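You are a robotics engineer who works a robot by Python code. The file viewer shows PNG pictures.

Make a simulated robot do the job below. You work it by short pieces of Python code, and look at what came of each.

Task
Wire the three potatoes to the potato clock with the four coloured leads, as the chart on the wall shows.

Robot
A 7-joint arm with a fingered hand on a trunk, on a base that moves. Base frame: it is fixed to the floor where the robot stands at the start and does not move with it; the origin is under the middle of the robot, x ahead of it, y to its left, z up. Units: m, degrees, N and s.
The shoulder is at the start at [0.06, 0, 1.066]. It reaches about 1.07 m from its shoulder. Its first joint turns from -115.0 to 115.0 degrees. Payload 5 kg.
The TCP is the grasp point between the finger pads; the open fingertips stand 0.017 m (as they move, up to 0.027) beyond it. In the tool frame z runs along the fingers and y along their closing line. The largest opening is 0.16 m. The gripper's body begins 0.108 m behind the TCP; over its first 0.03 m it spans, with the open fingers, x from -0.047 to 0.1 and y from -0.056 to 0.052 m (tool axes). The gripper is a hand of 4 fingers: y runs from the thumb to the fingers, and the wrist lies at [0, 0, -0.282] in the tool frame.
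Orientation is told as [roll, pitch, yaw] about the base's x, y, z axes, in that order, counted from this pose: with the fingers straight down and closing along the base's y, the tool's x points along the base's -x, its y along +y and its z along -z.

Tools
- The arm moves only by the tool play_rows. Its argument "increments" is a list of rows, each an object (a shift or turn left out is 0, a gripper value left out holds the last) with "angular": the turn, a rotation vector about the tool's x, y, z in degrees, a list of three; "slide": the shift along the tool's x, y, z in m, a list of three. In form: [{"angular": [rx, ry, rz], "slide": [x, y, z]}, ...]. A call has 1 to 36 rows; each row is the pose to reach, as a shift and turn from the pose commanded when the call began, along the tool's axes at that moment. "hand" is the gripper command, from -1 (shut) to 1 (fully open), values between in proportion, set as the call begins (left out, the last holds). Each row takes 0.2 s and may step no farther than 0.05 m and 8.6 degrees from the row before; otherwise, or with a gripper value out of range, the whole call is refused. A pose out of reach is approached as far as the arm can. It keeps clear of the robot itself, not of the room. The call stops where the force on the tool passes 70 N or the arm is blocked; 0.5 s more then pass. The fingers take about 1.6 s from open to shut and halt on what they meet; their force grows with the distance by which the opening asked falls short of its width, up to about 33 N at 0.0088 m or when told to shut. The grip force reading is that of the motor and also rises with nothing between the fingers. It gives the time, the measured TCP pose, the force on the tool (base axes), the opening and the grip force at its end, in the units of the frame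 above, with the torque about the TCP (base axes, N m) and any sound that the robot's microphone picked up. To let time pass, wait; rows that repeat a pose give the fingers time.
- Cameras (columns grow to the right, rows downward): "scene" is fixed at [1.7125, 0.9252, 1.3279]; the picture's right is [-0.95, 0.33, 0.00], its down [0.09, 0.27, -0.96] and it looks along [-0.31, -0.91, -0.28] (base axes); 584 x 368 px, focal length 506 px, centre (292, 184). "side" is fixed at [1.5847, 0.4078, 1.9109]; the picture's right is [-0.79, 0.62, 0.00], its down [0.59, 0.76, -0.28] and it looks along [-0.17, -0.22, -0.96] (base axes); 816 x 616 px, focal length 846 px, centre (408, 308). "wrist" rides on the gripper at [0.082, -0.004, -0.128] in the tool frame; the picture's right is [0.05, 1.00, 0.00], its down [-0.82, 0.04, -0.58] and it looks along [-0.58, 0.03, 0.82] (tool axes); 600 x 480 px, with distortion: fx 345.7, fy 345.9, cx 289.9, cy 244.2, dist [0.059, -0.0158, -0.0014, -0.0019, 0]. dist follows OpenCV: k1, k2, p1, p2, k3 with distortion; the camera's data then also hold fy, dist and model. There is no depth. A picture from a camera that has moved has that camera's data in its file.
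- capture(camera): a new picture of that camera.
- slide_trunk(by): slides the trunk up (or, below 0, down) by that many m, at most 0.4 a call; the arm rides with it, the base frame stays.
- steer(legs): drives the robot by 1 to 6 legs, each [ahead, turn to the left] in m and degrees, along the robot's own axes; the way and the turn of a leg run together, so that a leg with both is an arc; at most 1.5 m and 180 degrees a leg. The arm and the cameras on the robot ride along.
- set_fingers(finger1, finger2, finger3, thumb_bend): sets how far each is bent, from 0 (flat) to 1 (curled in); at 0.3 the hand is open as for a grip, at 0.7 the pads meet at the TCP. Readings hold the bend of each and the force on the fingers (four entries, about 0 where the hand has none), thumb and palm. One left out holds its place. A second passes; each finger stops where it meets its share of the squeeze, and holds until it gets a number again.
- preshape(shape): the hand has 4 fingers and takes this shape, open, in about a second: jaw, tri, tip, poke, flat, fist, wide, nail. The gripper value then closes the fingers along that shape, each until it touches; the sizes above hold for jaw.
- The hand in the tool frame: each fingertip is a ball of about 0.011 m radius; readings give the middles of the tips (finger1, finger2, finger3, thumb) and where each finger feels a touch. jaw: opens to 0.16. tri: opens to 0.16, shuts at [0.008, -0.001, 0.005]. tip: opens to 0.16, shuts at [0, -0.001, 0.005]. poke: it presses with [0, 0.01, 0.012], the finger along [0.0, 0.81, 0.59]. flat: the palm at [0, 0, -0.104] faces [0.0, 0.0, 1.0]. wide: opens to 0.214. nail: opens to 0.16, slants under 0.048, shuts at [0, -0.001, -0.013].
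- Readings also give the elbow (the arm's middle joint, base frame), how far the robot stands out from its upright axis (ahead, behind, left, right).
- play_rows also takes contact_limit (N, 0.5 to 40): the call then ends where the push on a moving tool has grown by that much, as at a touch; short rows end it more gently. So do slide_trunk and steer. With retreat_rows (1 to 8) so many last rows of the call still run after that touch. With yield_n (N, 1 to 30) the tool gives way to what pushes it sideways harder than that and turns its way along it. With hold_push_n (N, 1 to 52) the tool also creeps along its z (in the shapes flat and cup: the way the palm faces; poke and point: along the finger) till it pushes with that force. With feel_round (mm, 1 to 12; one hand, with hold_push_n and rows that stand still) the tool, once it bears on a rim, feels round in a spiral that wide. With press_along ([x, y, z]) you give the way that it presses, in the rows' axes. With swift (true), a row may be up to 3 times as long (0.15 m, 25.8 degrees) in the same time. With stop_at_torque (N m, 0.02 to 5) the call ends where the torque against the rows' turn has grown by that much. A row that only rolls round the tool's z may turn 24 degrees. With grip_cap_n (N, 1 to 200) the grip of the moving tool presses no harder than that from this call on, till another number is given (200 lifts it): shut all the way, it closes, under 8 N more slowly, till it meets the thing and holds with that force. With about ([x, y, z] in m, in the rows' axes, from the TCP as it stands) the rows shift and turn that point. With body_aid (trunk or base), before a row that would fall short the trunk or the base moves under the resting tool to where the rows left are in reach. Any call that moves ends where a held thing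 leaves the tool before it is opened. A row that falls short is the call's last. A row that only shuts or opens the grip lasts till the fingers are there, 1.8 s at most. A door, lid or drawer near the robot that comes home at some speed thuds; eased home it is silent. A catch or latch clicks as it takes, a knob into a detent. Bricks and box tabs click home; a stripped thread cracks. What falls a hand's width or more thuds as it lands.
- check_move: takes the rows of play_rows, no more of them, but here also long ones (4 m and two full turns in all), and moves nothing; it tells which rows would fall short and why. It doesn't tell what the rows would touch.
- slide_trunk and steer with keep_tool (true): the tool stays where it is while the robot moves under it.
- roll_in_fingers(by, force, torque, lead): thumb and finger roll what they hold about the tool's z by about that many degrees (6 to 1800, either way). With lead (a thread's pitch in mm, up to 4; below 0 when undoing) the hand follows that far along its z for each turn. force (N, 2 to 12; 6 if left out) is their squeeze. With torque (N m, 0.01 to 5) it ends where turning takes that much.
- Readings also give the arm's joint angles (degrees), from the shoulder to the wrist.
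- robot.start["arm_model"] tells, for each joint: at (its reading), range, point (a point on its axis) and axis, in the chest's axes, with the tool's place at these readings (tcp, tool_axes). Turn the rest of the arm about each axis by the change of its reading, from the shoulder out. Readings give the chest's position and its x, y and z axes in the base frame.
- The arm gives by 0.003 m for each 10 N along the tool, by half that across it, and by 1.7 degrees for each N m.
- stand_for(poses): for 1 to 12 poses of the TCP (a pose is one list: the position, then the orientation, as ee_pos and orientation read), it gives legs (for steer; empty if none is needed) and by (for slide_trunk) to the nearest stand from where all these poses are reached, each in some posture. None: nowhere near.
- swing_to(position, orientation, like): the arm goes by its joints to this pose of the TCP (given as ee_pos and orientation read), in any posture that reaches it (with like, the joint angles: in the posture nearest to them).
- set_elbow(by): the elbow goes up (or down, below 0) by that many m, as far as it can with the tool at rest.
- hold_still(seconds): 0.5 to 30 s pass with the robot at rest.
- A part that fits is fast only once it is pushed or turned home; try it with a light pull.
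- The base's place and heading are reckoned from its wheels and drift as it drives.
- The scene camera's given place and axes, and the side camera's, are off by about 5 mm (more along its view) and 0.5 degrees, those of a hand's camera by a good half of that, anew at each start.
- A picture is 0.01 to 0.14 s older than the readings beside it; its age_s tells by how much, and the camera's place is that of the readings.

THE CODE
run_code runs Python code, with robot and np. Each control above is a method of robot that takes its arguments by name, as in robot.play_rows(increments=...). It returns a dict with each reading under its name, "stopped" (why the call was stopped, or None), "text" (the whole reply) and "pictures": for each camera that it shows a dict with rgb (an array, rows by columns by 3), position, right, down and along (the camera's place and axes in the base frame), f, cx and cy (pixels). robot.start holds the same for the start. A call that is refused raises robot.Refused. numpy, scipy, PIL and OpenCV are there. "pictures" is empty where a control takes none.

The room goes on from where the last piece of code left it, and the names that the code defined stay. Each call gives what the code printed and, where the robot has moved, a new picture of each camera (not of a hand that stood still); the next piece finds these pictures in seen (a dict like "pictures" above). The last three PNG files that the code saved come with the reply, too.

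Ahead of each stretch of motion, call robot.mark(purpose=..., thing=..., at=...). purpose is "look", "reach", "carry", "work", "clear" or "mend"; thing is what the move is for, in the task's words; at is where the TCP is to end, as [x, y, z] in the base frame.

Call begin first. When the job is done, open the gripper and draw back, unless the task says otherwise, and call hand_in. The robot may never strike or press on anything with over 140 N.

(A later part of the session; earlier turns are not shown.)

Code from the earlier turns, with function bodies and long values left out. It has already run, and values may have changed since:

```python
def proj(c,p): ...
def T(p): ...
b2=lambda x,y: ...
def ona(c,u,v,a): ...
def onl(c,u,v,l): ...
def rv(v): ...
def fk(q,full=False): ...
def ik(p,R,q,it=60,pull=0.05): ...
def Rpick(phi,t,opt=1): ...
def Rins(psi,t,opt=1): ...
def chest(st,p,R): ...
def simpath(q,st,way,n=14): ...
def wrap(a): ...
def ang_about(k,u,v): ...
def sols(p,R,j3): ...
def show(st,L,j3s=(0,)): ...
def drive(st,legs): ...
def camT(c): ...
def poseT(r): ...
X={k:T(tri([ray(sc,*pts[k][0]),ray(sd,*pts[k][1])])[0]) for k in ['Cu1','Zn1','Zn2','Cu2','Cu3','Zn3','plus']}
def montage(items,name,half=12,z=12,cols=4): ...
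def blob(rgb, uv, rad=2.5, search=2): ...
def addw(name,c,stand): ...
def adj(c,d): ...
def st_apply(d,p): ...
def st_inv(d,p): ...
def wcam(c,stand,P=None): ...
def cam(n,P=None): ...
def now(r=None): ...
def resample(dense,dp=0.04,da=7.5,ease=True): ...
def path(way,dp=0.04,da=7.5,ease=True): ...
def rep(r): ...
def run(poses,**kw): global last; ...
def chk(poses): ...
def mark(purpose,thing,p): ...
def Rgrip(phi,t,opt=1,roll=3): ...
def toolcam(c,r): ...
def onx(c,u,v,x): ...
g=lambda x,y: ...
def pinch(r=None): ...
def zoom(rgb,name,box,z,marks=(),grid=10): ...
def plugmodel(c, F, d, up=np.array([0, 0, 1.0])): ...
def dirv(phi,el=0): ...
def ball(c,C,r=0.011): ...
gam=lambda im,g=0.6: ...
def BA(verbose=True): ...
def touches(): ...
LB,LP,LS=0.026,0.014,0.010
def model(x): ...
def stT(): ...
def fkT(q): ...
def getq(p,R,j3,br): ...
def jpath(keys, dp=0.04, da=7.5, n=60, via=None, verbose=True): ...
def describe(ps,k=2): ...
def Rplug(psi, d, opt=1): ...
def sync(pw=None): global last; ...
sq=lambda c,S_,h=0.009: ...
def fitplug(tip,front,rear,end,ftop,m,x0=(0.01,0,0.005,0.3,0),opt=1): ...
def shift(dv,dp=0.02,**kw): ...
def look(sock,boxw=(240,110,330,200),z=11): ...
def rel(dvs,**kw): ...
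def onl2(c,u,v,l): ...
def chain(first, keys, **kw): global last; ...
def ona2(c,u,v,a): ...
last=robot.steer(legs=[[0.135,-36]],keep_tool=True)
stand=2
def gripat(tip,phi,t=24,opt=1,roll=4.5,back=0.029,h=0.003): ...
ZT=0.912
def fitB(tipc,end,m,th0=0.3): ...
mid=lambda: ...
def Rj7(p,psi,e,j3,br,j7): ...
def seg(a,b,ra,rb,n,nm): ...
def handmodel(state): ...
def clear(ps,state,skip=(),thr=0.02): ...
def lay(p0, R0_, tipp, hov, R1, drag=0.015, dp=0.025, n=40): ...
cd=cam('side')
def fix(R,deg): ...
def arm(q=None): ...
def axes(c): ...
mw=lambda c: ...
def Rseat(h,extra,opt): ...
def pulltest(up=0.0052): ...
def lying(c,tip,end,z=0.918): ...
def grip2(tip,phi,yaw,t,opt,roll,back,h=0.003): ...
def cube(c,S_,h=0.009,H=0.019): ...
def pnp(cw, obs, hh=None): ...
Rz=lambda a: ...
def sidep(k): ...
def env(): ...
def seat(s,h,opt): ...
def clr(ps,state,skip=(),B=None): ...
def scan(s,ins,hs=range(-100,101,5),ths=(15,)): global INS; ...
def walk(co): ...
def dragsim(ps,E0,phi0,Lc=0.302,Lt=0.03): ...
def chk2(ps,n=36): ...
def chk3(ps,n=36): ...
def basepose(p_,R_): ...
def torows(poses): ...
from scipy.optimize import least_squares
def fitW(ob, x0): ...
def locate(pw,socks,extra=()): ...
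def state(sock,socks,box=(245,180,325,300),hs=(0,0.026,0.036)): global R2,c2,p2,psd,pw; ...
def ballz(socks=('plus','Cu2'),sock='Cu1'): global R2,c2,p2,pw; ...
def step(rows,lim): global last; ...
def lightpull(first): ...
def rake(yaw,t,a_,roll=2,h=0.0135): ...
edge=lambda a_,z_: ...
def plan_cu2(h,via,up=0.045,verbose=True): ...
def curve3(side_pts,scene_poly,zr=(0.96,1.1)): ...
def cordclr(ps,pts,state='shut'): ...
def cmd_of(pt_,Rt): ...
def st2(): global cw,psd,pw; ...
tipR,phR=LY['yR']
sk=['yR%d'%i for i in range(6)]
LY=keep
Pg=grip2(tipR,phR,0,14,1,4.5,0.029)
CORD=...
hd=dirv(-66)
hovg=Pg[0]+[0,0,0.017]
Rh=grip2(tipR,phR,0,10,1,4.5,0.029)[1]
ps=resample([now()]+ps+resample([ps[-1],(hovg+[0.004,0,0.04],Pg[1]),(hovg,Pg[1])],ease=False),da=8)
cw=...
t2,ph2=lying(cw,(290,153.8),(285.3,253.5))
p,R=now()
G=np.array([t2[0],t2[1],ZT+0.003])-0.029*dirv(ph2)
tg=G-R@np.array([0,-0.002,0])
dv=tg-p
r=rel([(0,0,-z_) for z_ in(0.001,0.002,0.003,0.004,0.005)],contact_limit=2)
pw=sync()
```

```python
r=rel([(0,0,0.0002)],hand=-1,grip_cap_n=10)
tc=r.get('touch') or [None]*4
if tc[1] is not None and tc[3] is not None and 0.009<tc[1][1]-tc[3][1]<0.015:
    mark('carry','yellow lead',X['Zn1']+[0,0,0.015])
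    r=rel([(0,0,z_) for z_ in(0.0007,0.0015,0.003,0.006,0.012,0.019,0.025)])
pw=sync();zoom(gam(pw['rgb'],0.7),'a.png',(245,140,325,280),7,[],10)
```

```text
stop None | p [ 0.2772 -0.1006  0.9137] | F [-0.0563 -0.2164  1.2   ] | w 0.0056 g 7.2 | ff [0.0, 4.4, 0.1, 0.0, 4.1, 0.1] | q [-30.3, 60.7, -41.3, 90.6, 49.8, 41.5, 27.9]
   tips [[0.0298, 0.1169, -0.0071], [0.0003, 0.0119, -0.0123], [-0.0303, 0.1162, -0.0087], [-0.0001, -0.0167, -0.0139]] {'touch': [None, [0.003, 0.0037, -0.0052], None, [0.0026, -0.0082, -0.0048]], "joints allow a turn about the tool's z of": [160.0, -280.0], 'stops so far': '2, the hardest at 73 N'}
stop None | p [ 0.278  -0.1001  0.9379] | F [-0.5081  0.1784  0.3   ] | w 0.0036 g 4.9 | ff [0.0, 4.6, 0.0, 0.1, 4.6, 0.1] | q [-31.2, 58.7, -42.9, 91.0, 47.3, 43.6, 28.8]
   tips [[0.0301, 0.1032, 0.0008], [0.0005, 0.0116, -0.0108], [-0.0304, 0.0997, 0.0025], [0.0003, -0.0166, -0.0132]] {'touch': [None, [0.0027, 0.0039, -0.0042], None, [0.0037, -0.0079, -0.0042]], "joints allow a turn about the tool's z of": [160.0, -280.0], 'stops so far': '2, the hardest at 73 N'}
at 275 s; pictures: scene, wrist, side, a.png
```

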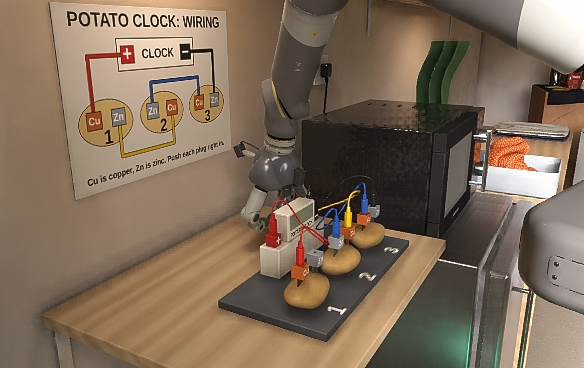

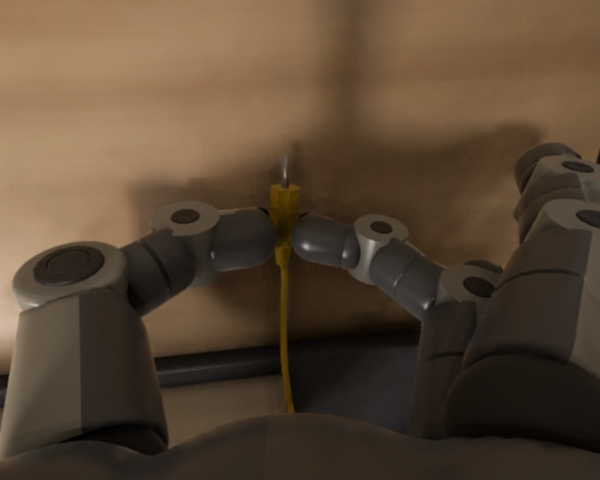

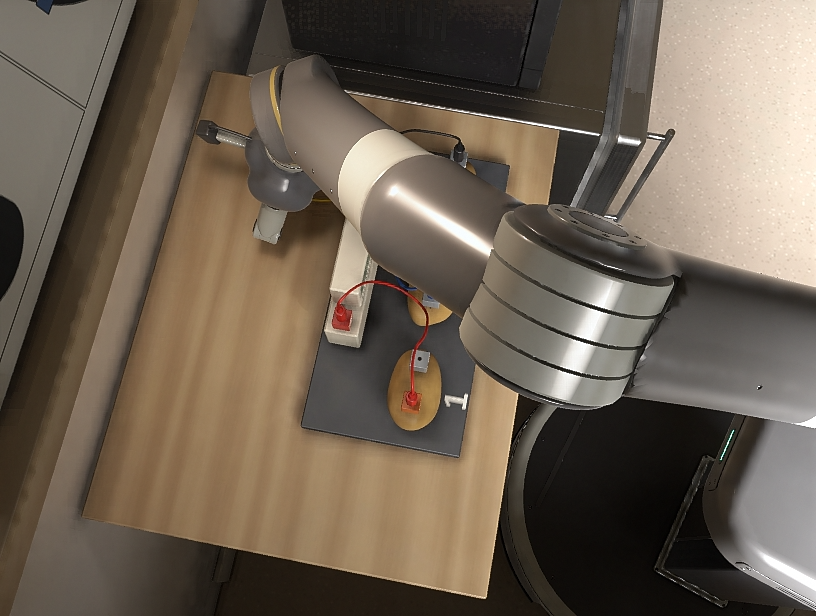

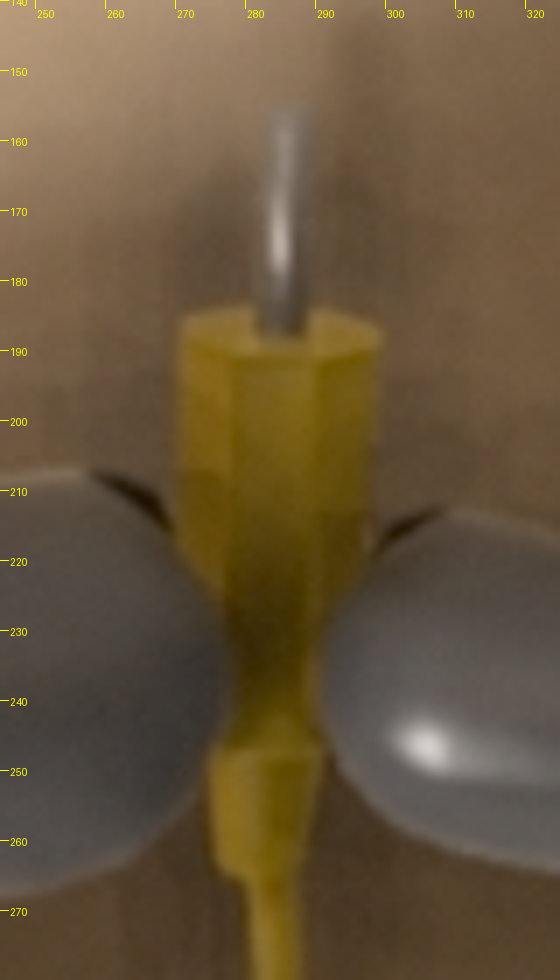

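```python
Fh,dh=fitplug((286.5,154.5),(285,187),246.7,(282,264.5),190.5,mid(),x0=(0.015,0,0.003,0.25,0))
LY.clear()
Rs=Rplug(-76,dh,1);off=Rs@(Fh+LP*dh)
hov=X['Zn1']+[-0.016,0,0.048]-off
p,R=now()
ps=chain([(p+[0.002,0,0.05],R)],[(hov+[0.0,0.0,0.03],Rs,-20,1)],via=[(0,0.17,(0.265,-0.098,1.1)),(0,0.4,(0.22,-0.05,1.195)),(0,0.68,(0.125,0.05,1.19)),(0,0.87,(0.06,0.088,1.135))])
ps=resample([now()]+ps+[(hov,Rs)])
clear(ps,'shut',thr=0.05);cordclr(ps,CORD);describe(ps,2);chk2(ps)
top=X['Cu2']+[0,0,0.036]
print([round(np.linalg.norm(p_+R_@(Fh-(LB+LS)*dh)-top),3) for p_,R_ in ps])
```

```text
F [ 0.0176 -0.0022 -0.0001] d [ 0.9702 -0.0077  0.242 ] theta 14.0 [ 0.  -0.6 -0.2 -0.  -0.  -1.2  0.1  0.3  1.9 -0.  -0.5 -0.3]
miss 0.000 qmin [-72.  19. -43.  91. -82.  46.  33.] qmax [-29.  53. -20. 122.  39.  88.  41.] end [-72.  42. -20. 122. -82.  88.  41.]
clearance mm: {'shelf': '7 wrist@8', 'table': '23 idle@0', 'Cu1plug': '30 idle@24', 'minusplug': '36 body@0', 'display': '38 body@0', 'plusplug': '38 idle@24', 'board': '44 idle@0'}
20b 42b 59i 75t 87t 105t 125t 144t 145t 134t 128t 127t 130t 133t 122t 110t 96i 82i 72i 65i 60i 58i 52i 36f 25f
[ 0.276 -0.098  0.951] z [ 0.23 -0.1  -0.97] x [ 0.97 -0.08  0.24] low idle 0.941 cam 1.079
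[ 0.276 -0.098  1.016] z [ 0.23 -0.09 -0.97] x [ 0.97 -0.05  0.24] low idle 1.006 cam 1.145
[ 0.266 -0.098  1.092] z [ 0.23 -0.09 -0.97] x [0.97 0.05 0.23] low idle 1.085 cam 1.220
[ 0.245 -0.08   1.163] z [ 0.21 -0.12 -0.97] x [0.96 0.19 0.18] low idle 1.164 cam 1.286
[ 0.211 -0.04   1.195] z [ 0.12 -0.2  -0.97] x [0.92 0.38 0.04] low idle 1.208 cam 1.303
[0.174 0.002 1.194] z [ 0.04 -0.31 -0.95] x [ 0.84  0.53 -0.14] low idle 1.209 cam 1.283
[0.139 0.039 1.191] z [-0.   -0.43 -0.9 ] x [ 0.71  0.63 -0.31] low idle 1.204 cam 1.258
[0.106 0.062 1.182] z [-0.02 -0.57 -0.82] x [ 0.56  0.68 -0.48] low idle 1.190 cam 1.223
[0.08  0.078 1.16 ] z [-0.01 -0.7  -0.72] x [ 0.39  0.66 -0.64] low idle 1.159 cam 1.173
[0.062 0.087 1.139] z [ 0.03 -0.81 -0.58] x [ 0.23  0.57 -0.79] low idle 1.127 cam 1.123
[0.055 0.089 1.124] z [ 0.11 -0.9  -0.43] x [ 0.09  0.44 -0.9 ] low idle 1.100 cam 1.080
[0.052 0.09  1.111] z [ 0.22 -0.94 -0.26] x [-0.04  0.26 -0.96] low idle 1.074 cam 1.043
[0.052 0.09  1.079] z [ 0.24 -0.94 -0.24] x [-0.05  0.24 -0.97] low idle 1.040 cam 1.009
25 every row is in reach
[np.float64(0.219), np.float64(0.211), np.float64(0.204), np.float64(0.201), np.float64(0.203), np.float64(0.209), np.float64(0.215), np.float64(0.217), np.float64(0.21), np.float64(0.201), np.float64(0.194), np.float64(0.19), np.float64(0.189), np.float64(0.189), np.float64(0.185), np.float64(0.18), np.float64(0.175), np.float64(0.171), np.float64(0.167), np.float64(0.164), np.float64(0.161), np.float64(0.159), np.float64(0.157), np.float64(0.147), np.float64(0.14)]
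at 275 s; pictures: scene, wrist, side
```

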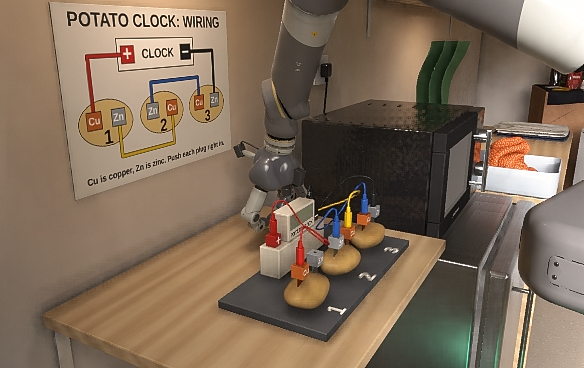

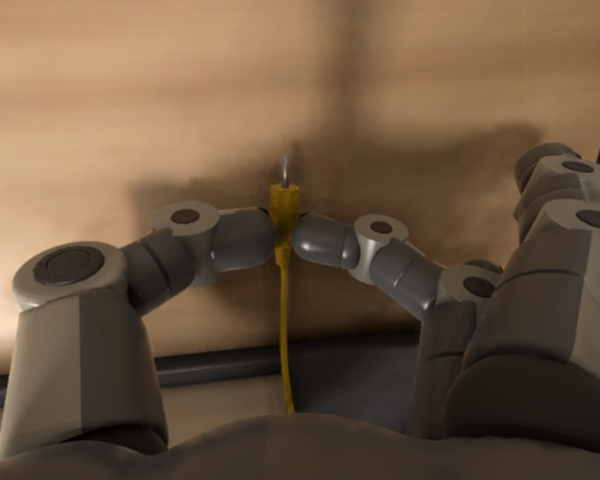

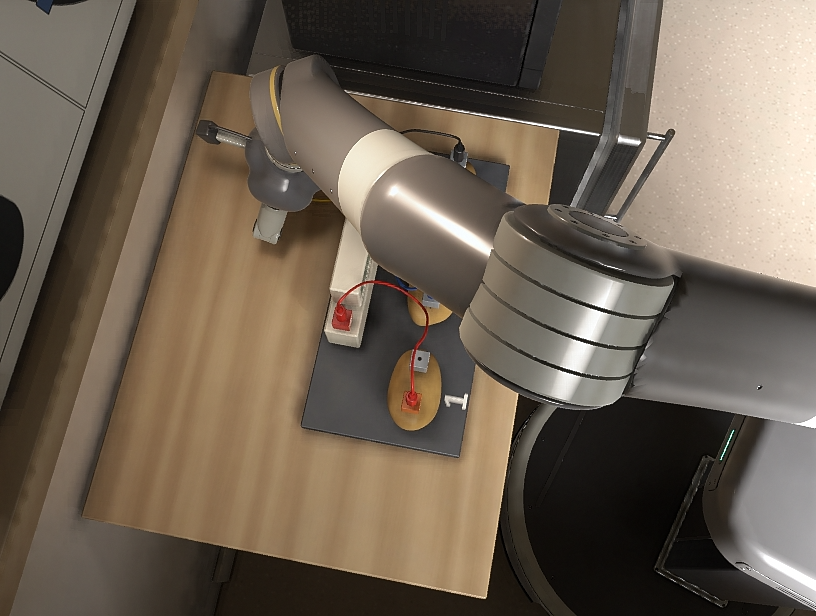

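```python
ps=chain([(p+[0.003,0,0.05],R)],[(hov+[0.0,0.0,0.03],Rs,-20,1)],via=[(0,0.13,(0.287,-0.093,1.07)),(0,0.33,(0.272,-0.03,1.135)),(0,0.6,(0.185,0.06,1.158)),(0,0.85,(0.075,0.09,1.14))])
ps=resample([now()]+ps+[(hov,Rs)])
clear(ps,'shut',thr=0.08);cordclr(ps,CORD);describe(ps,2)
print([float(round(np.linalg.norm(p_+R_@(Fh-(LB+LS)*dh)-top),3)) for p_,R_ in ps]);print([np.round(p_+R_@[0,0,-0.282],2).tolist() for p_,R_ in ps[4:16]])
```

```text
miss 0.000 qmin [-72.  27. -43.  87. -82.  46.  33.] qmax [-30.  53. -20. 122.  39.  88.  41.] end [-72.  42. -20. 122. -82.  88.  41.]
clearance mm: {'table': '24 idle@0', 'Cu1plug': '30 idle@22', 'minusplug': '36 body@0', 'display': '38 body@0', 'plusplug': '38 idle@22', 'board': '44 idle@0', 'shelf': '54 wrist@8', 'plus': '55 idle@22', 'clock': '57 idle@0', 'Cu1': '57 idle@22', 'wall': '59 cam@4', 'minus': '60 body@0', 'Zn1': '71 idle@22', 'potato1': '74 cam@22', 'Zn2plug': '80 thumb@22'}
20b 43b 66i 88t 100t 115t 123t 112t 102t 96t 96t 97t 99t 90t 84t 81t 77i 70i 64i 60i 53i 37f 25f
[ 0.276 -0.098  0.951] z [ 0.23 -0.1  -0.97] x [ 0.97 -0.08  0.24] low idle 0.942 cam 1.080
[ 0.283 -0.097  1.018] z [ 0.24 -0.09 -0.97] x [ 0.97 -0.04  0.24] low idle 1.009 cam 1.147
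[ 0.284 -0.079  1.093] z [ 0.21 -0.11 -0.97] x [0.97 0.13 0.2 ] low idle 1.091 cam 1.218
[ 0.27  -0.028  1.135] z [ 0.15 -0.18 -0.97] x [0.93 0.35 0.07] low idle 1.146 cam 1.247
[0.237 0.019 1.151] z [ 0.07 -0.29 -0.96] x [ 0.85  0.51 -0.09] low idle 1.168 cam 1.245
[0.192 0.055 1.157] z [ 0.01 -0.42 -0.91] x [ 0.73  0.62 -0.28] low idle 1.172 cam 1.228
[0.145 0.074 1.155] z [-0.02 -0.56 -0.83] x [ 0.58  0.67 -0.46] low idle 1.164 cam 1.198
[0.102 0.086 1.148] z [-0.01 -0.69 -0.72] x [ 0.41  0.65 -0.63] low idle 1.149 cam 1.163
[0.075 0.09  1.139] z [ 0.04 -0.81 -0.59] x [ 0.25  0.58 -0.78] low idle 1.130 cam 1.125
[0.06  0.09  1.127] z [ 0.12 -0.9  -0.43] x [ 0.1   0.44 -0.89] low idle 1.105 cam 1.085
[0.052 0.09  1.112] z [ 0.22 -0.94 -0.27] x [-0.03  0.26 -0.96] low idle 1.075 cam 1.044
[0.052 0.09  1.079] z [ 0.24 -0.94 -0.24] x [-0.05  0.24 -0.97] low idle 1.040 cam 1.009
[0.219, 0.212, 0.21, 0.213, 0.215, 0.216, 0.215, 0.21, 0.204, 0.198, 0.192, 0.186, 0.18, 0.176, 0.173, 0.171, 0.169, 0.167, 0.164, 0.161, 0.157, 0.147, 0.14]
[[0.22, -0.05, 1.37], [0.23, -0.01, 1.39], [0.23, 0.02, 1.41], [0.23, 0.06, 1.42], [0.22, 0.1, 1.42], [0.2, 0.14, 1.42], [0.19, 0.17, 1.41], [0.17, 0.2, 1.4], [0.15, 0.23, 1.39], [0.13, 0.26, 1.37], [0.11, 0.28, 1.35], [0.08, 0.3, 1.33]]
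at 275 s; pictures: none, as the robot has not moved
```

```python
if chk2(ps):
    mark('carry','yellow lead',X['Zn1']-Rs@Fh)
    run(ps,hand=-1,grip_cap_n=200)
    pw=sync();cw=wcam(camT(pw),stand);SK='Zn1'
    zoom(gam(pw['rgb'],0.7),'a.png',(215,20,355,280),4,[proj(cw,X['Zn1']),proj(cw,X['Cu1'])],10)
```

```text
23 every row is in reach
stop None | p [0.0507 0.0892 1.0788] | F [-0.6682  0.4511  0.5   ] | w 0.0003 g 15.2 | ff [0.0, 13.3, 0.0, 0.1, 13.5, 0.1] | q [-103.4, 66.8, -56.2, 121.2, -37.8, 58.9, 25.7]
   tips [[0.0306, 0.0938, 0.0051], [0.0, 0.0116, -0.0112], [-0.0301, 0.095, 0.0059], [-0.0002, -0.0157, -0.0125]] {'touch': [None, [0.0047, 0.0032, -0.0026], None, [0.0059, -0.0081, -0.0021]], "joints allow a turn about the tool's z of": [20.0, -210.0], 'stops so far': '2, the hardest at 73 N'}
at 280 s; pictures: scene, wrist, side, a.png
```

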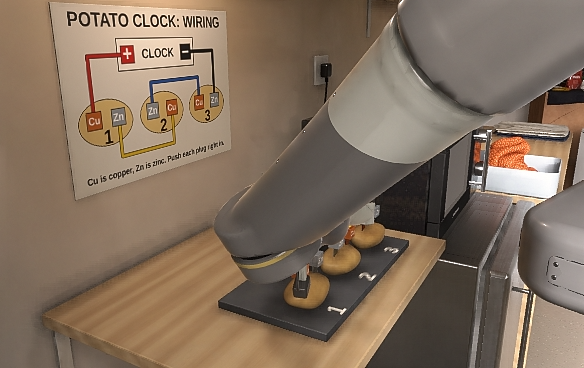

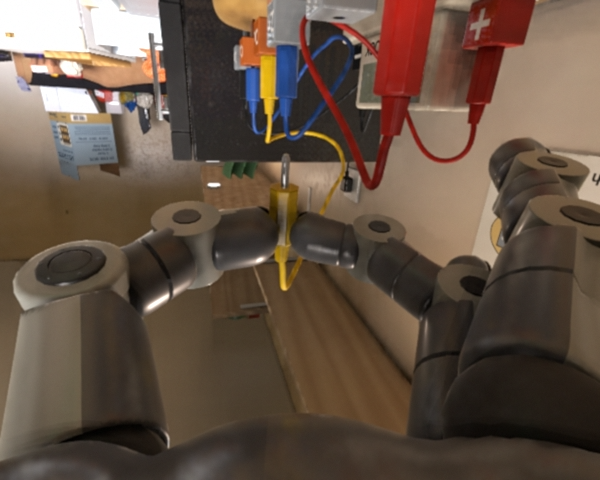

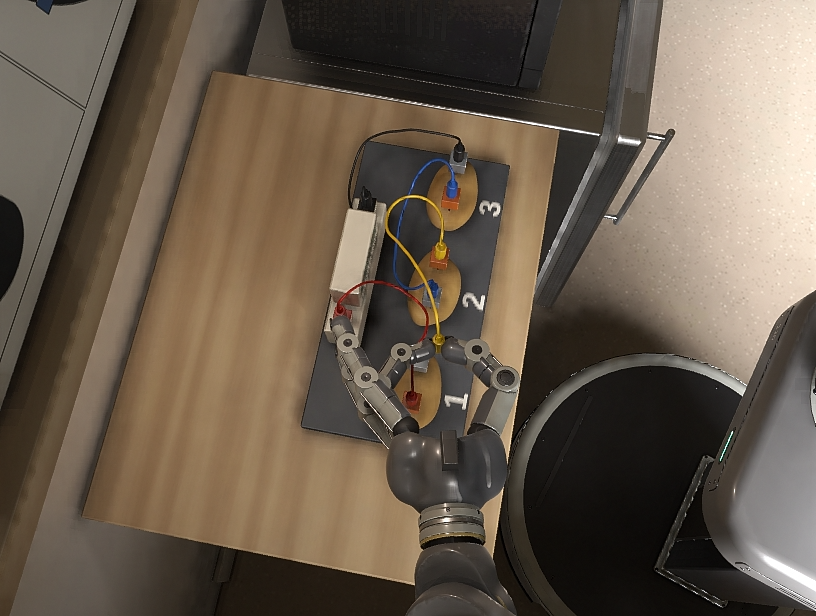

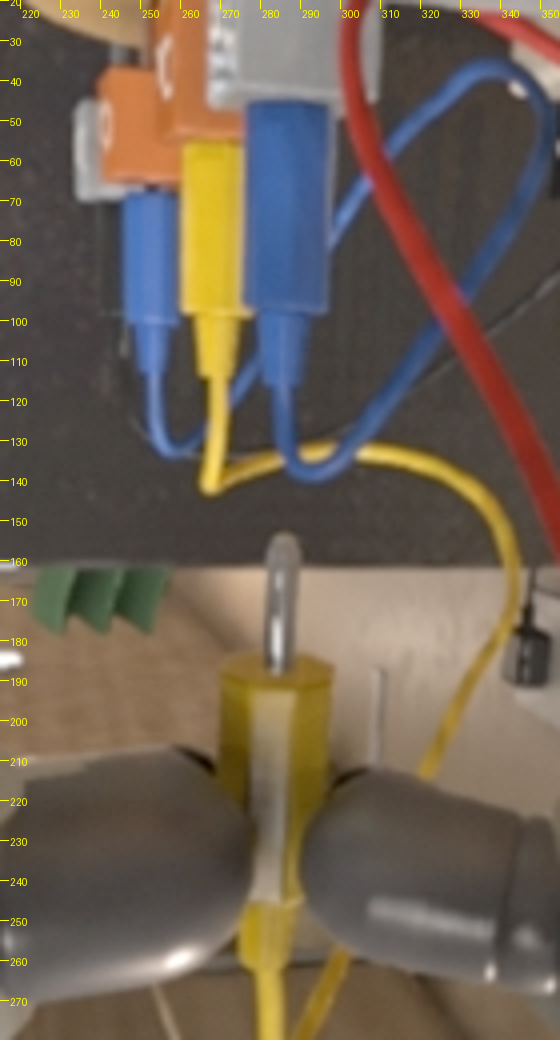

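```python
zoom(gam(pw['rgb'],0.7),'a.png',(255,145,315,275),8,[],5)
psd=seen['side']['rgb'];p,R=now();tipw=p+R@(Fh+LP*dh)
zoom(gam(psd,0.7),'b.png',(400,320,460,385),14,[proj(cd,X['Zn1']),proj(cd,tipw),proj(cd,p+R@(Fh-LB*dh)),proj(cd,p+R@(Fh-(LB+LS)*dh))],5)
mk=[proj(cw,X[s_]+[0,0,z_]) for s_ in('Cu1','Zn2','Cu2','Cu3','plus') for z_ in(0,0.026,0.036)]+[proj(cw,X[s_]+[sa*0.0095,sl*0.0095,0]) for s_ in('Zn1','Zn2','plus') for sa in(1,-1) for sl in(1,-1)]
zoom(gam(pw['rgb'],0.8),'c.png',(225,0,545,150),3.5,mk,20)
print(tipw-X['Zn1'],R@dh)
```

```text
[-0.021  -0.0042  0.0487] [ 0.0055 -0.0043 -1.    ]
at 280 s; pictures: a.png, b.png, c.png
```

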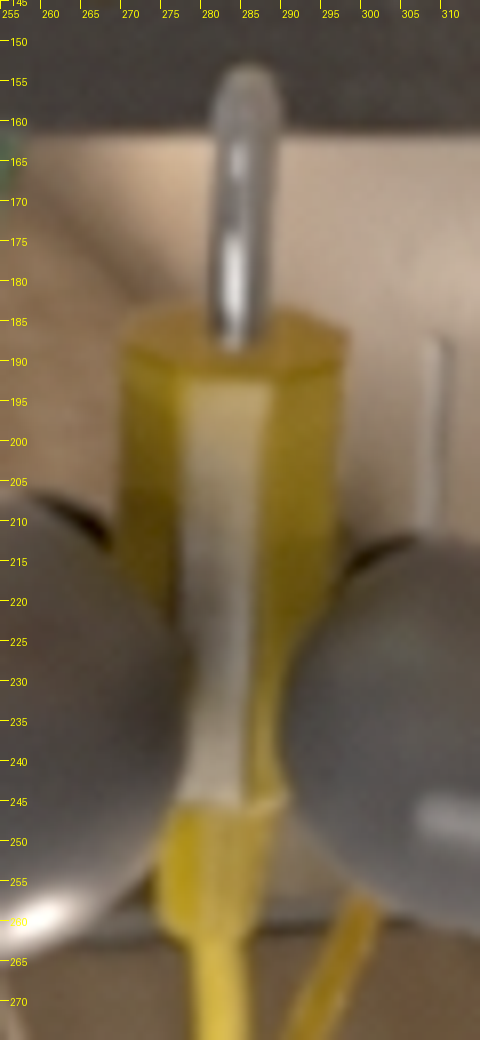

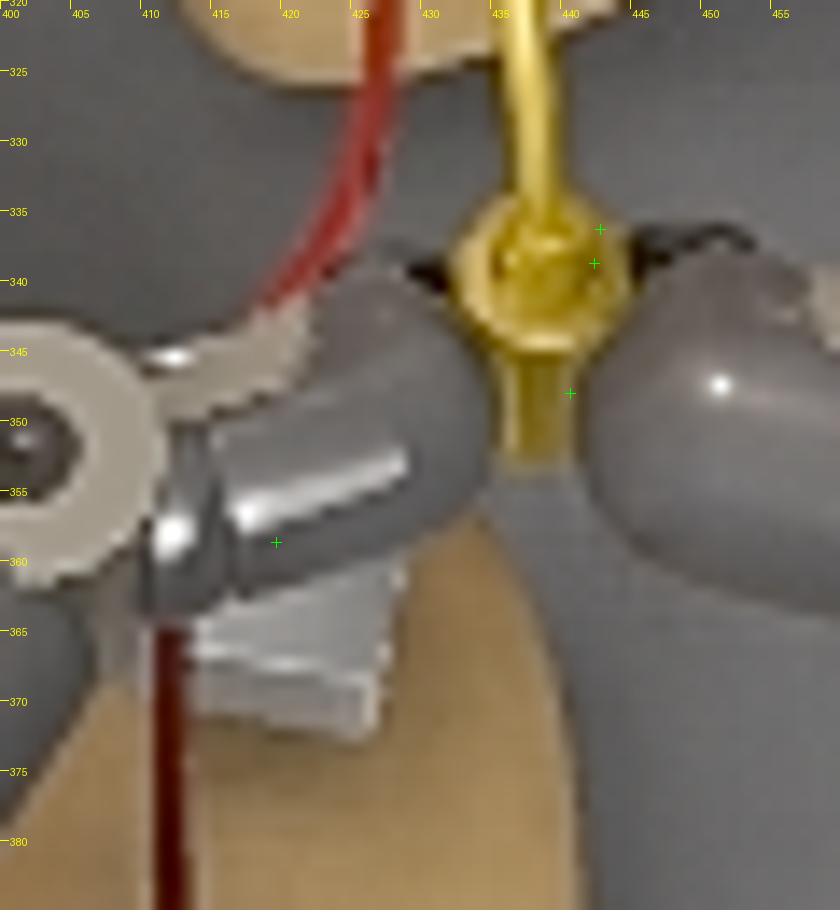

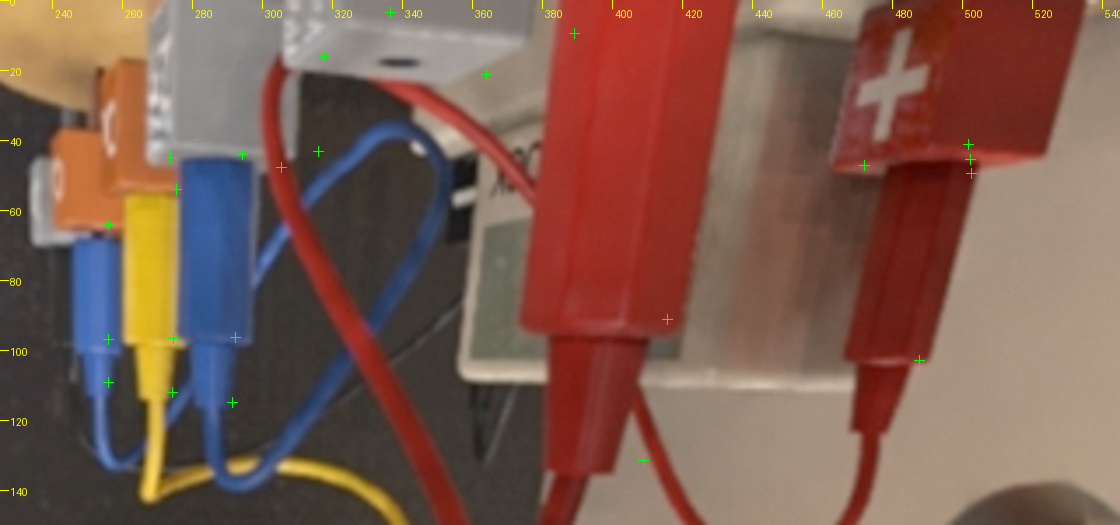

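```python
def pnp3(cw,obs):
    def mk(x):
        o=dict(cw);Q=rv(x[3:6]);o['position']=cw['position']+x[:3]
        for k in('right','down','along'):o[k]=Q@cw[k]
        return o
    def f(x):
        c=mk(x);return np.r_[np.concatenate([(proj(c,P_)-np.array([u,v]))/sg for P_,u,v,sg in obs]),x[:3]/0.005,x[3:6]/np.radians(0.5)]
    s=least_squares(f,np.zeros(6),x_scale=0.001);x=s.x;print('shift mm',x[:3]*1000,'turn',np.degrees(x[3:6]),'res',np.round(s.fun[:-6],1))
    c=mk(x);p,R=now();Q=rv(x[3:6]);return c,cw['position']+x[:3]+Q@(p-cw['position']),Q@R
Z=lambda s_,z_:X[s_]+[0,0,z_]
c2,p2,R2=pnp3(cw,[(Z('Zn1',0),339,17.7,0.7),(Z('Cu1',0.026),397,94.3,2),(Z('Cu1',0.036),390.7,134.9,2),(Z('Zn2',0.026),286.4,97.7,1),(Z('Zn2',0.036),285,115.7,1),(Z('Cu2',0.036),269.3,113.4,1),(Z('Cu3',0.026),252.7,100.6,1),(Z('Cu3',0.036),252.7,112.9,1),(Z('plus',0.026),477.9,103.1,1),(Z('plus',0.036),473.3,123.4,1)])
Fh,dh=fitplug((285.9,153.2),(284.3,187.3),245.3,(281.3,261.5),192.3,mid(),x0=(0.017,0,0.002,0.3,0))
print(p2+R2@(Fh+LP*dh)-X['Zn1'],R2@dh)
tw,dw=fitW([(c2,0,285.9,153.2,0.7),(c2,0.014,284.3,187.3,0.7),(c2,0.05,281.3,261.3,1),(cd,0.04,438.6,339.3,0.5),(cd,0.05,438.6,336,0.7),(cd,0.014,438,348,1.0)],p2+R2@(Fh+LP*dh))
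print(tw-X['Zn1'],dw,R2.T@dw,R2.T@(tw-LP*dw-p2))
zoom(gam(psd,0.7),'b.png',(422,325,455,360),24,plugmodel(cd,tw-LP*dw,dw,np.array([0.24,-0.97,0]))+[proj(cd,tw-0.05*dw)],5)
zoom(gam(pw['rgb'],0.7),'a.png',(255,145,315,275),8,plugmodel(c2,tw-LP*dw,dw,np.array([0.24,-0.97,0]))+[proj(c2,tw-0.05*dw)],5)
```

```text
shift mm [ 3.2751  3.8823 -0.5192] turn [ 0.3104 -0.4    -0.1327] res [-0.2 -0.1  0.1 -0.2  0.4 -1.  -0.5  0.9  0.4  1.1  0.3  0.8 -0.1 -1.2
 -0.  -1.6 -0.   0.5 -0.1  0.1]
F [ 0.0178 -0.0025 -0.0003] d [ 0.9885 -0.0055  0.1512] theta 8.7 [ 0.  -0.2 -0.  -1.  -0.1  0.4  0.1 -0.3  2.  -0.  -0.9 -1.1]
[-0.0189  0.0009  0.0476] [-0.0079  0.0914 -0.9958]
[-0.3  0.6  0.6 -0.4  1.2 -0.5  0.9  0.2  1.1  0.2  0.2 -0.5 -0.1  0.4]
[-0.0187 -0.      0.0478] [-0.0172  0.0759 -0.997 ] [ 0.9863 -0.0183  0.1638] [ 0.0175 -0.0024  0.0005]
at 280 s; pictures: b.png, a.png
```

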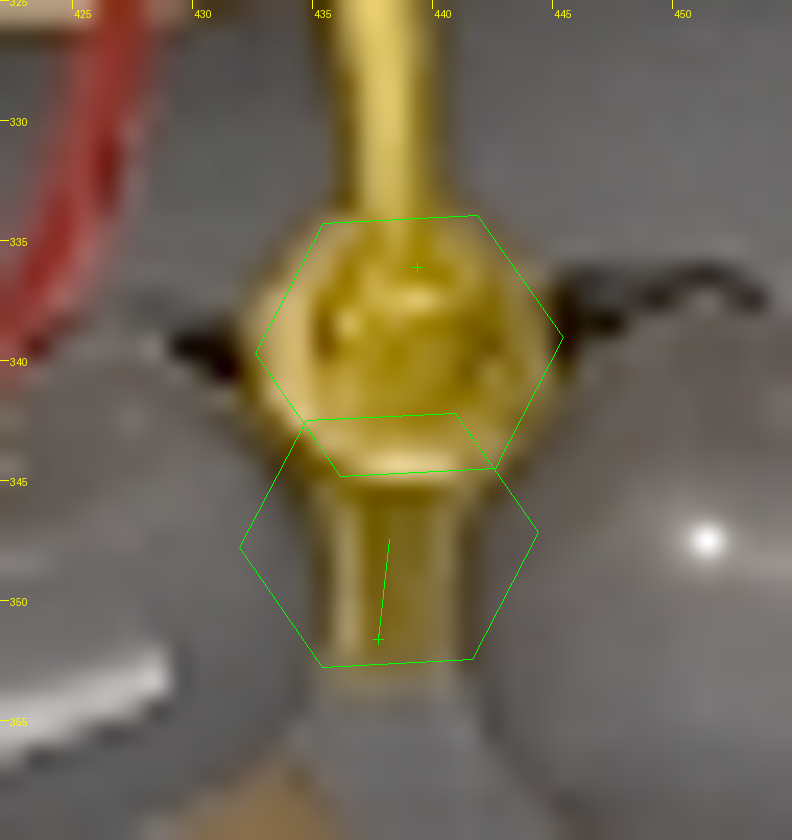

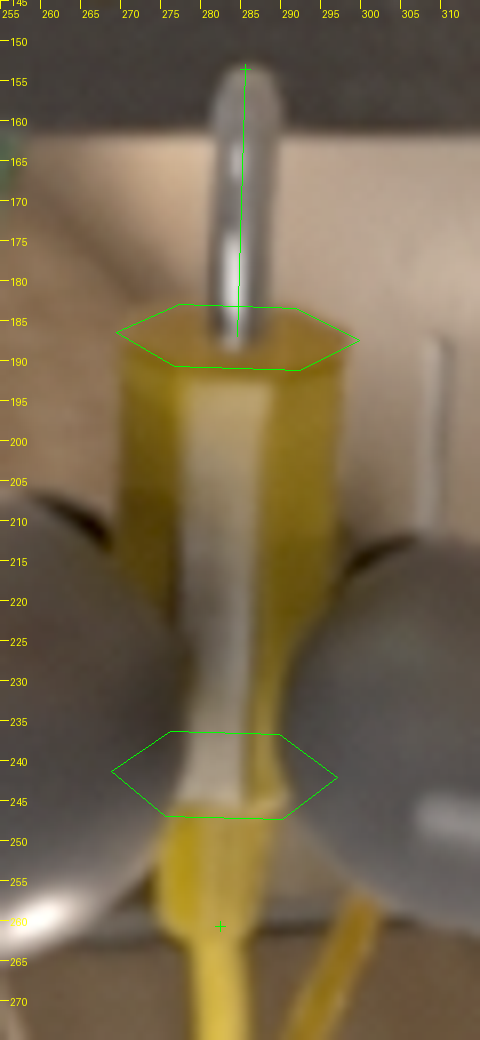

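```python
dh=np.array([np.cos(np.radians(8.6)),-0.011,np.sin(np.radians(8.6))]);dh/=np.linalg.norm(dh);Fh=np.array([0.0176,-0.0024,0.0002])
Rs=Rplug(-76,dh,1);off=Rs@(Fh+LP*dh)
seatp=(X['Zn1']-Rs@Fh-[0,0,0.001],Rs);clear([seatp],'shut',thr=0.035);clear([seatp],'open',thr=0.035)
way=[cmd_of(X['Zn1']+np.array(v_)-off,Rs) for v_ in((-0.017,0,0.027),(-0.015,0,0.013),(-0.007,0,0.007),(0,0,0.005))]
ps=path(way,dp=0.008,da=2.5)
clear(ps,'shut',thr=0.03)
if chk2(ps+[cmd_of(*seatp)]):
    run(ps)
    pw=sync();cw=wcam(camT(pw),stand);psd=robot.capture(camera='side')['pictures']['side']
    zoom(gam(pw['rgb'],0.7),'a.png',(235,85,355,275),5,[],10)
    zoom(gam(psd['rgb'],0.7),'b.png',(395,328,445,378),17,[proj(cd,X['Zn1']+[0,0,z_]) for z_ in(0,0.045,0.055)],5)
```

```text
clearance mm: {'Zn1': '8 f2@0', 'table': '18 cam@0', 'Cu1plug': '20 f2@0', 'clock': '20 idle@0', 'Cu1': '22 f2@0', 'plusplug': '27 idle@0', 'board': '29 cam@0', 'plus': '31 idle@0', 'potato1': '35 idle@0'}
clearance mm: {'Zn1': '12 f2@0', 'table': '18 cam@0', 'Cu1plug': '21 f2@0', 'Cu1': '22 f2@0', 'board': '29 cam@0'}
clearance mm: {'Cu1plug': '10 f2@5', 'Cu1': '21 idle@5', 'clock': '26 idle@8', 'Zn1': '28 f2@8', 'plus': '28 idle@8'}
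10 every row is in reach
stop None | p [0.0692 0.0912 1.0368] | F [0.7055 0.0475 0.2   ] | w 0.0003 g 14.5 | ff [0.0, 13.4, 0.0, 0.0, 13.5, 0.0] | q [-99.8, 76.3, -52.2, 113.8, -37.4, 62.1, 27.6]
   tips [[0.0306, 0.0938, 0.0051], [0.0, 0.0116, -0.0112], [-0.0301, 0.095, 0.0059], [-0.0002, -0.0157, -0.0125]] {'touch': [None, [0.005, 0.0036, -0.002], None, [0.0055, -0.0079, -0.0017]], "joints allow a turn about the tool's z of": [50.0, -220.0], 'stops so far': '2, the hardest at 73 N'}
at 282 s; pictures: scene, wrist, side, a.png, b.png
```

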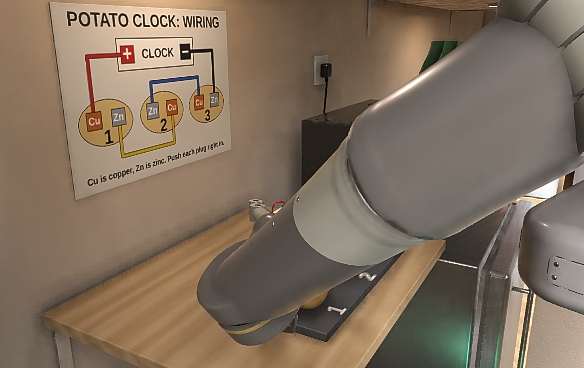

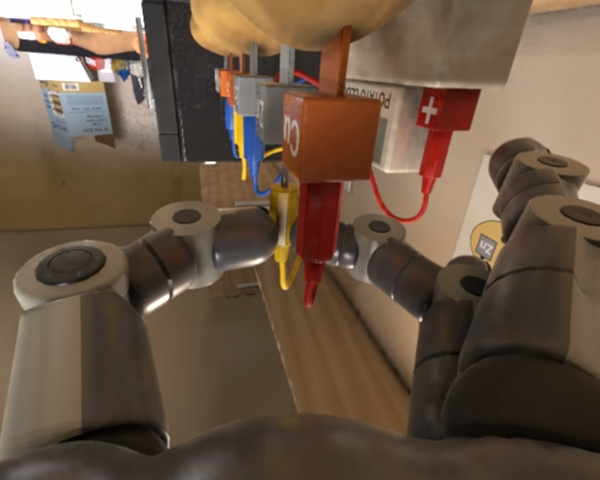

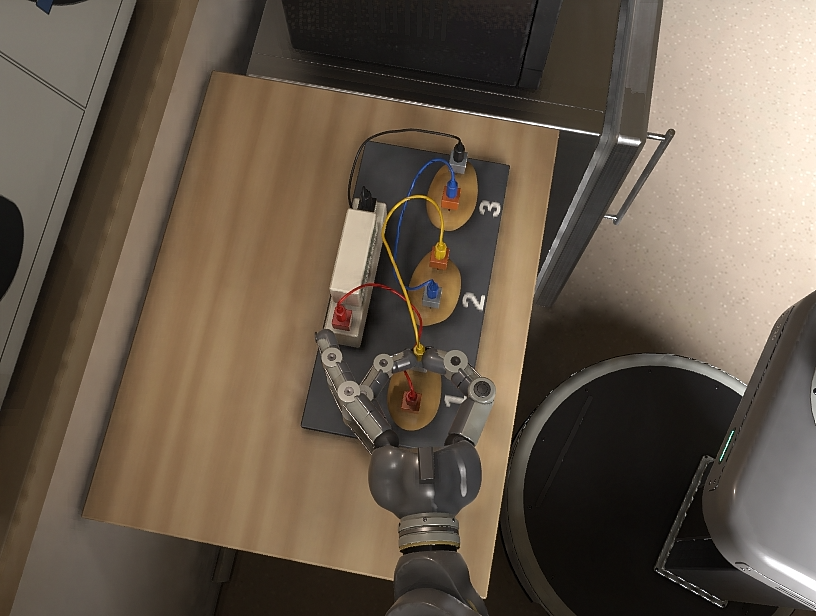

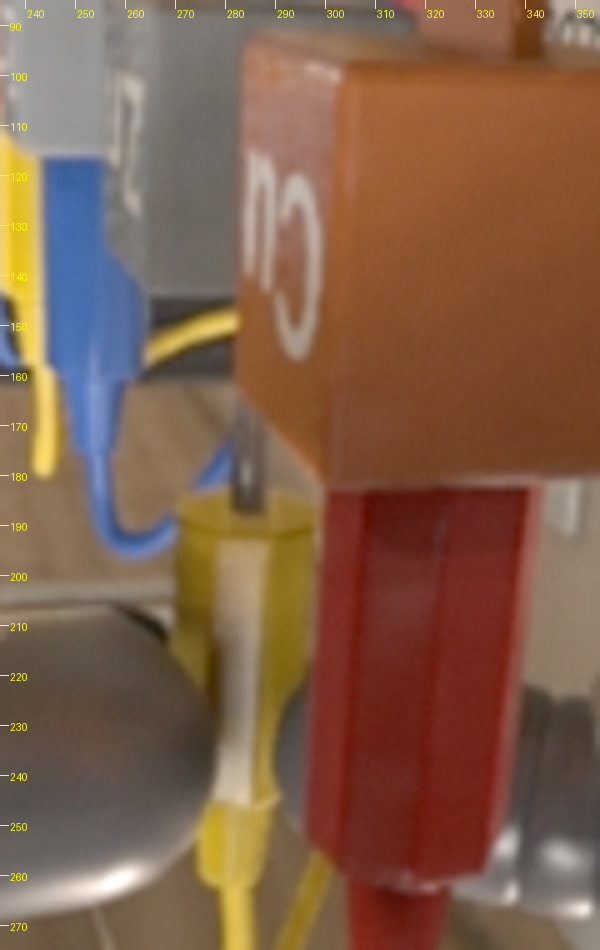

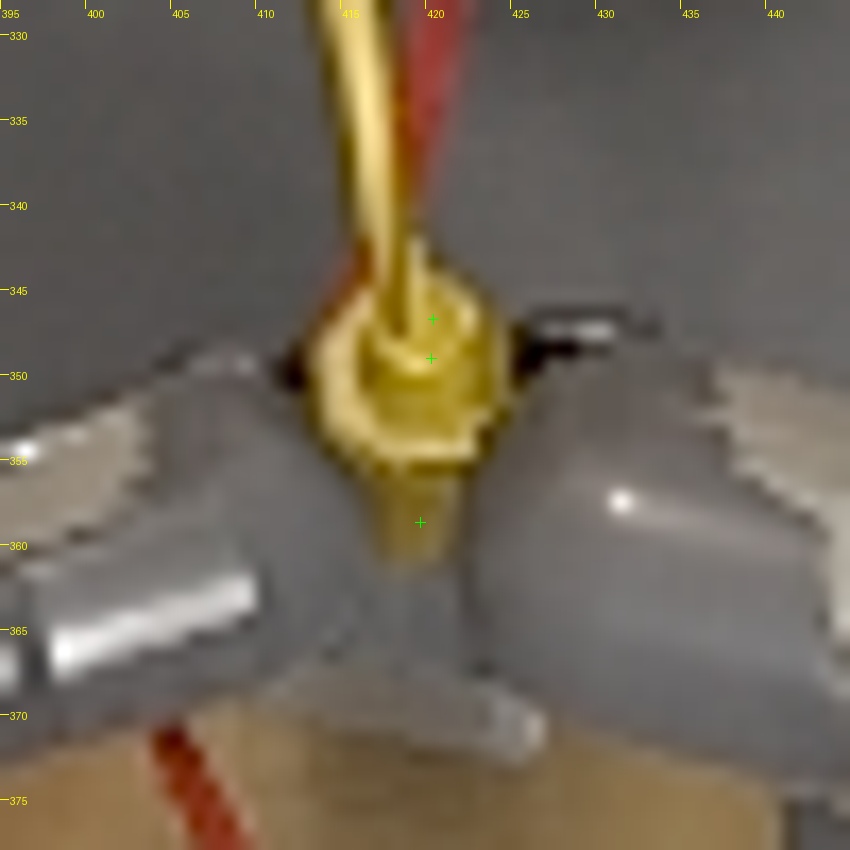

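```python
Cn=lambda s_,sa,sl,b:X[s_]+[sa*0.0096,sl*0.0096,-b*0.0197]
c2,p2,R2=pnp3(cw,[(Cn('Cu1',-1,1,0),299.5,181.8,1),(Cn('Cu1',-1,-1,0),282.5,162,1),(Cn('Zn1',-1,1,0),264.3,144.3,0.7),(Cn('Zn1',-1,-1,0),256,134,1),(Z('Zn2',0.036),253.7,175,1),(Z('plus',0.036),429,193.5,2)])
pts_=[Cn(s_,sa,sl,b) for s_ in('Cu1','Zn1','plus') for sa in(1,-1) for sl in(1,-1) for b in(0,1)]
zoom(gam(pw['rgb'],0.7),'a.png',(240,75,390,200),6,[proj(c2,q_) for q_ in pts_],10)
zoom(gam(pw['rgb'],0.7),'b.png',(400,80,490,205),6,[proj(c2,q_) for q_ in pts_]+[proj(c2,Z('plus',z_)) for z_ in(0.026,0.036)],10)
print(p2+R2@(Fh+LP*dh)-X['Zn1'],R2@dh)
```

```text
shift mm [2.6954 2.3564 2.3459] turn [ 0.2561 -0.0699 -0.3817] res [ 0.4  0.1 -0.2  0.9  0.1 -1.1 -0.2  0.3  0.1  0.2 -0.7 -0.2]
[ 0.0014 -0.001   0.006 ] [-0.005   0.0045 -1.    ]
at 282 s; pictures: a.png, b.png
```

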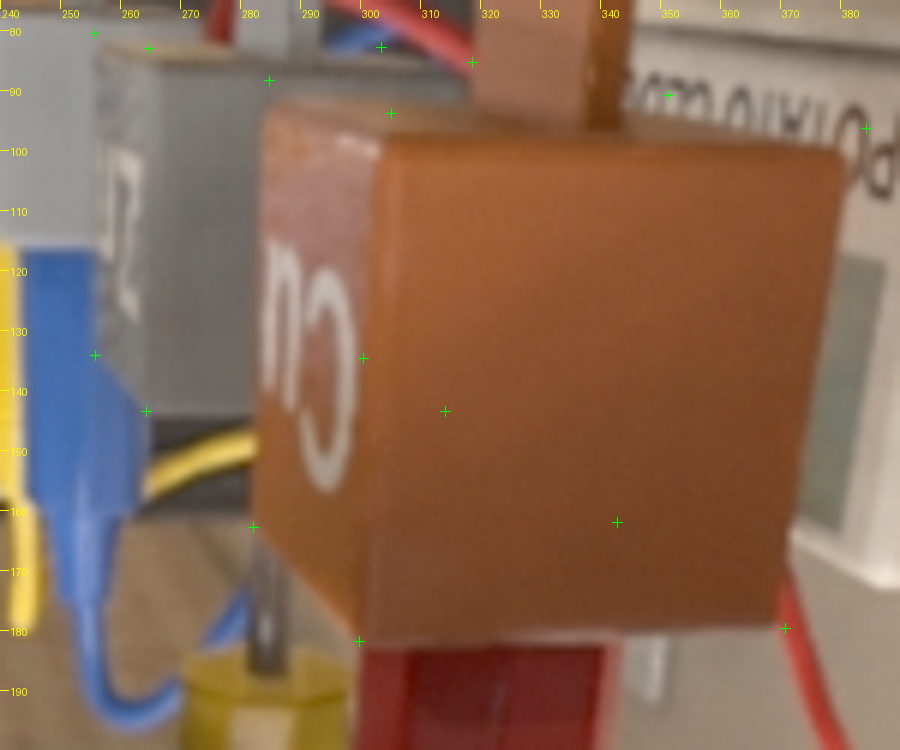

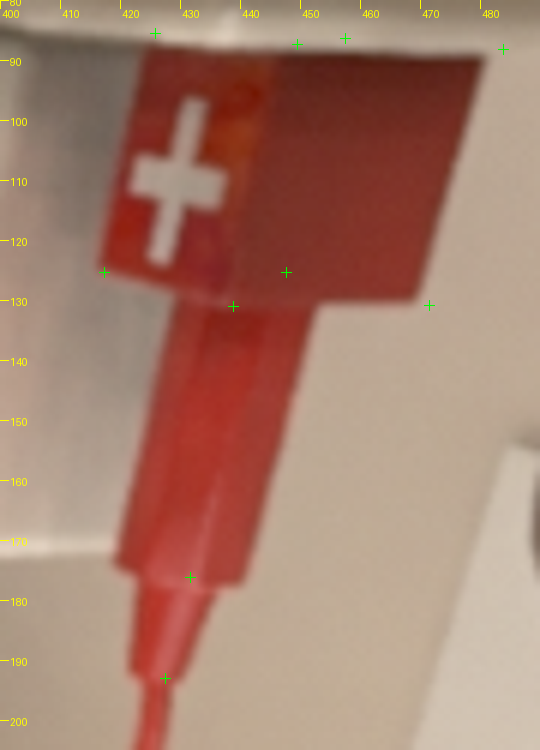

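```python
c2,p2,R2=pnp(cw,[('Cu1',-1,1,0,299.7,182.3),('Cu1',1,1,0,370.3,179.5),('Cu1',-1,-1,0,282,162),('Cu1',-1,1,1,303.5,98.5),('Cu1',1,1,1,381.5,100),('Cu1',-1,-1,1,284,92.5),
('Zn1',-1,1,0,264.5,144.2),('Zn1',-1,-1,0,255.8,134.3),('Zn1',-1,1,1,265,85.5),('Zn1',-1,-1,1,256,82.5),('plus',-1,-1,0,416,125),('plus',-1,1,0,438,131),('plus',1,1,0,469,130.3)])
print(p2+R2@(Fh+LP*dh)-X['Zn1'],R2@dh)
tw,dw=fitW([(c2,0,285.9,153.2,0.7),(c2,0.014,284.3,187.3,0.7),(c2,0.05,280.5,261.3,1),(cd,0.04,419.2,349.7,0.5),(cd,0.05,419.3,347,0.7),(cd,0.014,418.8,356.2,0.8)],p2+R2@(Fh+LP*dh))
print(tw-X['Zn1'],dw,R2.T@dw,R2.T@(tw-LP*dw-p2))
zoom(gam(psd['rgb'],0.7),'b.png',(402,335,437,378),22,plugmodel(cd,tw-LP*dw,dw,np.array([0.24,-0.97,0]))+[proj(cd,tw-0.05*dw)]+[proj(cd,X['Zn1']+[-0.009,0.009,-z_]) for z_ in(0,0.018)],5)
```

```text
shift mm [2.2027 4.19   1.5286] turn [ 0.1123 -0.2304 -0.3332] cube [ 9.6851 19.2352] res [-0.4 -0.4 -0.8  0.1 -0.   0.9  0.7 -0.1  0.5  0.3  0.3 -0.5 -0.1 -0.5
  0.1  0.1 -0.1  0.3 -0.3  0.3 -0.2 -0.  -0.9 -0.4  0.9  0.1]
[0.0009 0.001  0.0056] [-0.0022  0.002  -1.    ]
[-0.   0.8  0.3 -0.3  0.8 -0.9  0.7  0.2  0.6  0.7  0.4 -0.7  0.   0. ]
[0.0007 0.0014 0.0055] [ 0.0015  0.009  -1.    ] [ 0.9896 -0.0057  0.1437] [ 0.0178 -0.0025 -0.0002]
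at 282 s; pictures: b.png
```

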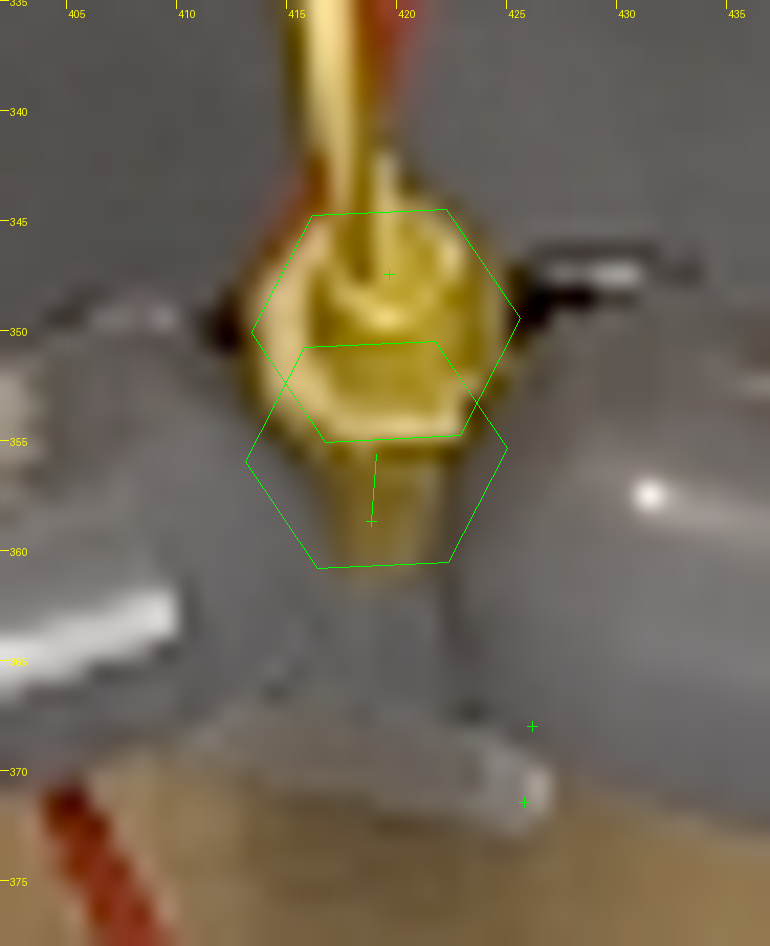

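```python
mark('work','yellow lead',X['Zn1']-R2@Fh)
c_=np.array([-0.0008,-0.0012,0])
r=step([c_+[0,0,-z_] for z_ in(0.0012,0.003,0.0047,0.0062,0.0077,0.0092,0.0105,0.0115)],6);print();rep(r)
def st3():
    global pw,cw,psd
    pw=sync();cw=wcam(camT(pw),stand);psd=robot.capture(camera='side')['pictures']['side']
    zoom(gam(pw['rgb'],0.65),'a.png',(235,95,385,275),5,[],10)
    zoom(gam(psd['rgb'],0.7),'b.png',(397,330,442,378),18,[proj(cd,X[SK]+[0,0,z_]) for z_ in(0,0.026,0.036)],5)
st3();print(now()[0])
```

```text
None [-1.2136  0.1309  3.8   ] None 
stop None | p [0.0683 0.0887 1.0267] | F [-1.2136  0.1309  3.8   ] | w 0.0004 g 31.7 | ff [0.0, 20.7, 0.0, 0.0, 21.2, 0.1] | q [-99.3, 77.3, -51.4, 113.4, -36.9, 61.7, 28.5]
   tips [[0.0306, 0.0938, 0.0051], [0.0, 0.0116, -0.0112], [-0.0297, 0.0944, 0.0032], [-0.0002, -0.0157, -0.0125]] {'touch': [None, [0.0048, 0.0045, -0.0009], None, [0.0056, -0.0087, -0.0013]], "joints allow a turn about the tool's z of": [50.0, -220.0], 'stops so far': '2, the hardest at 73 N'}
[0.0661 0.087  1.0267]
at 284 s; pictures: scene, wrist, side, a.png, b.png
```

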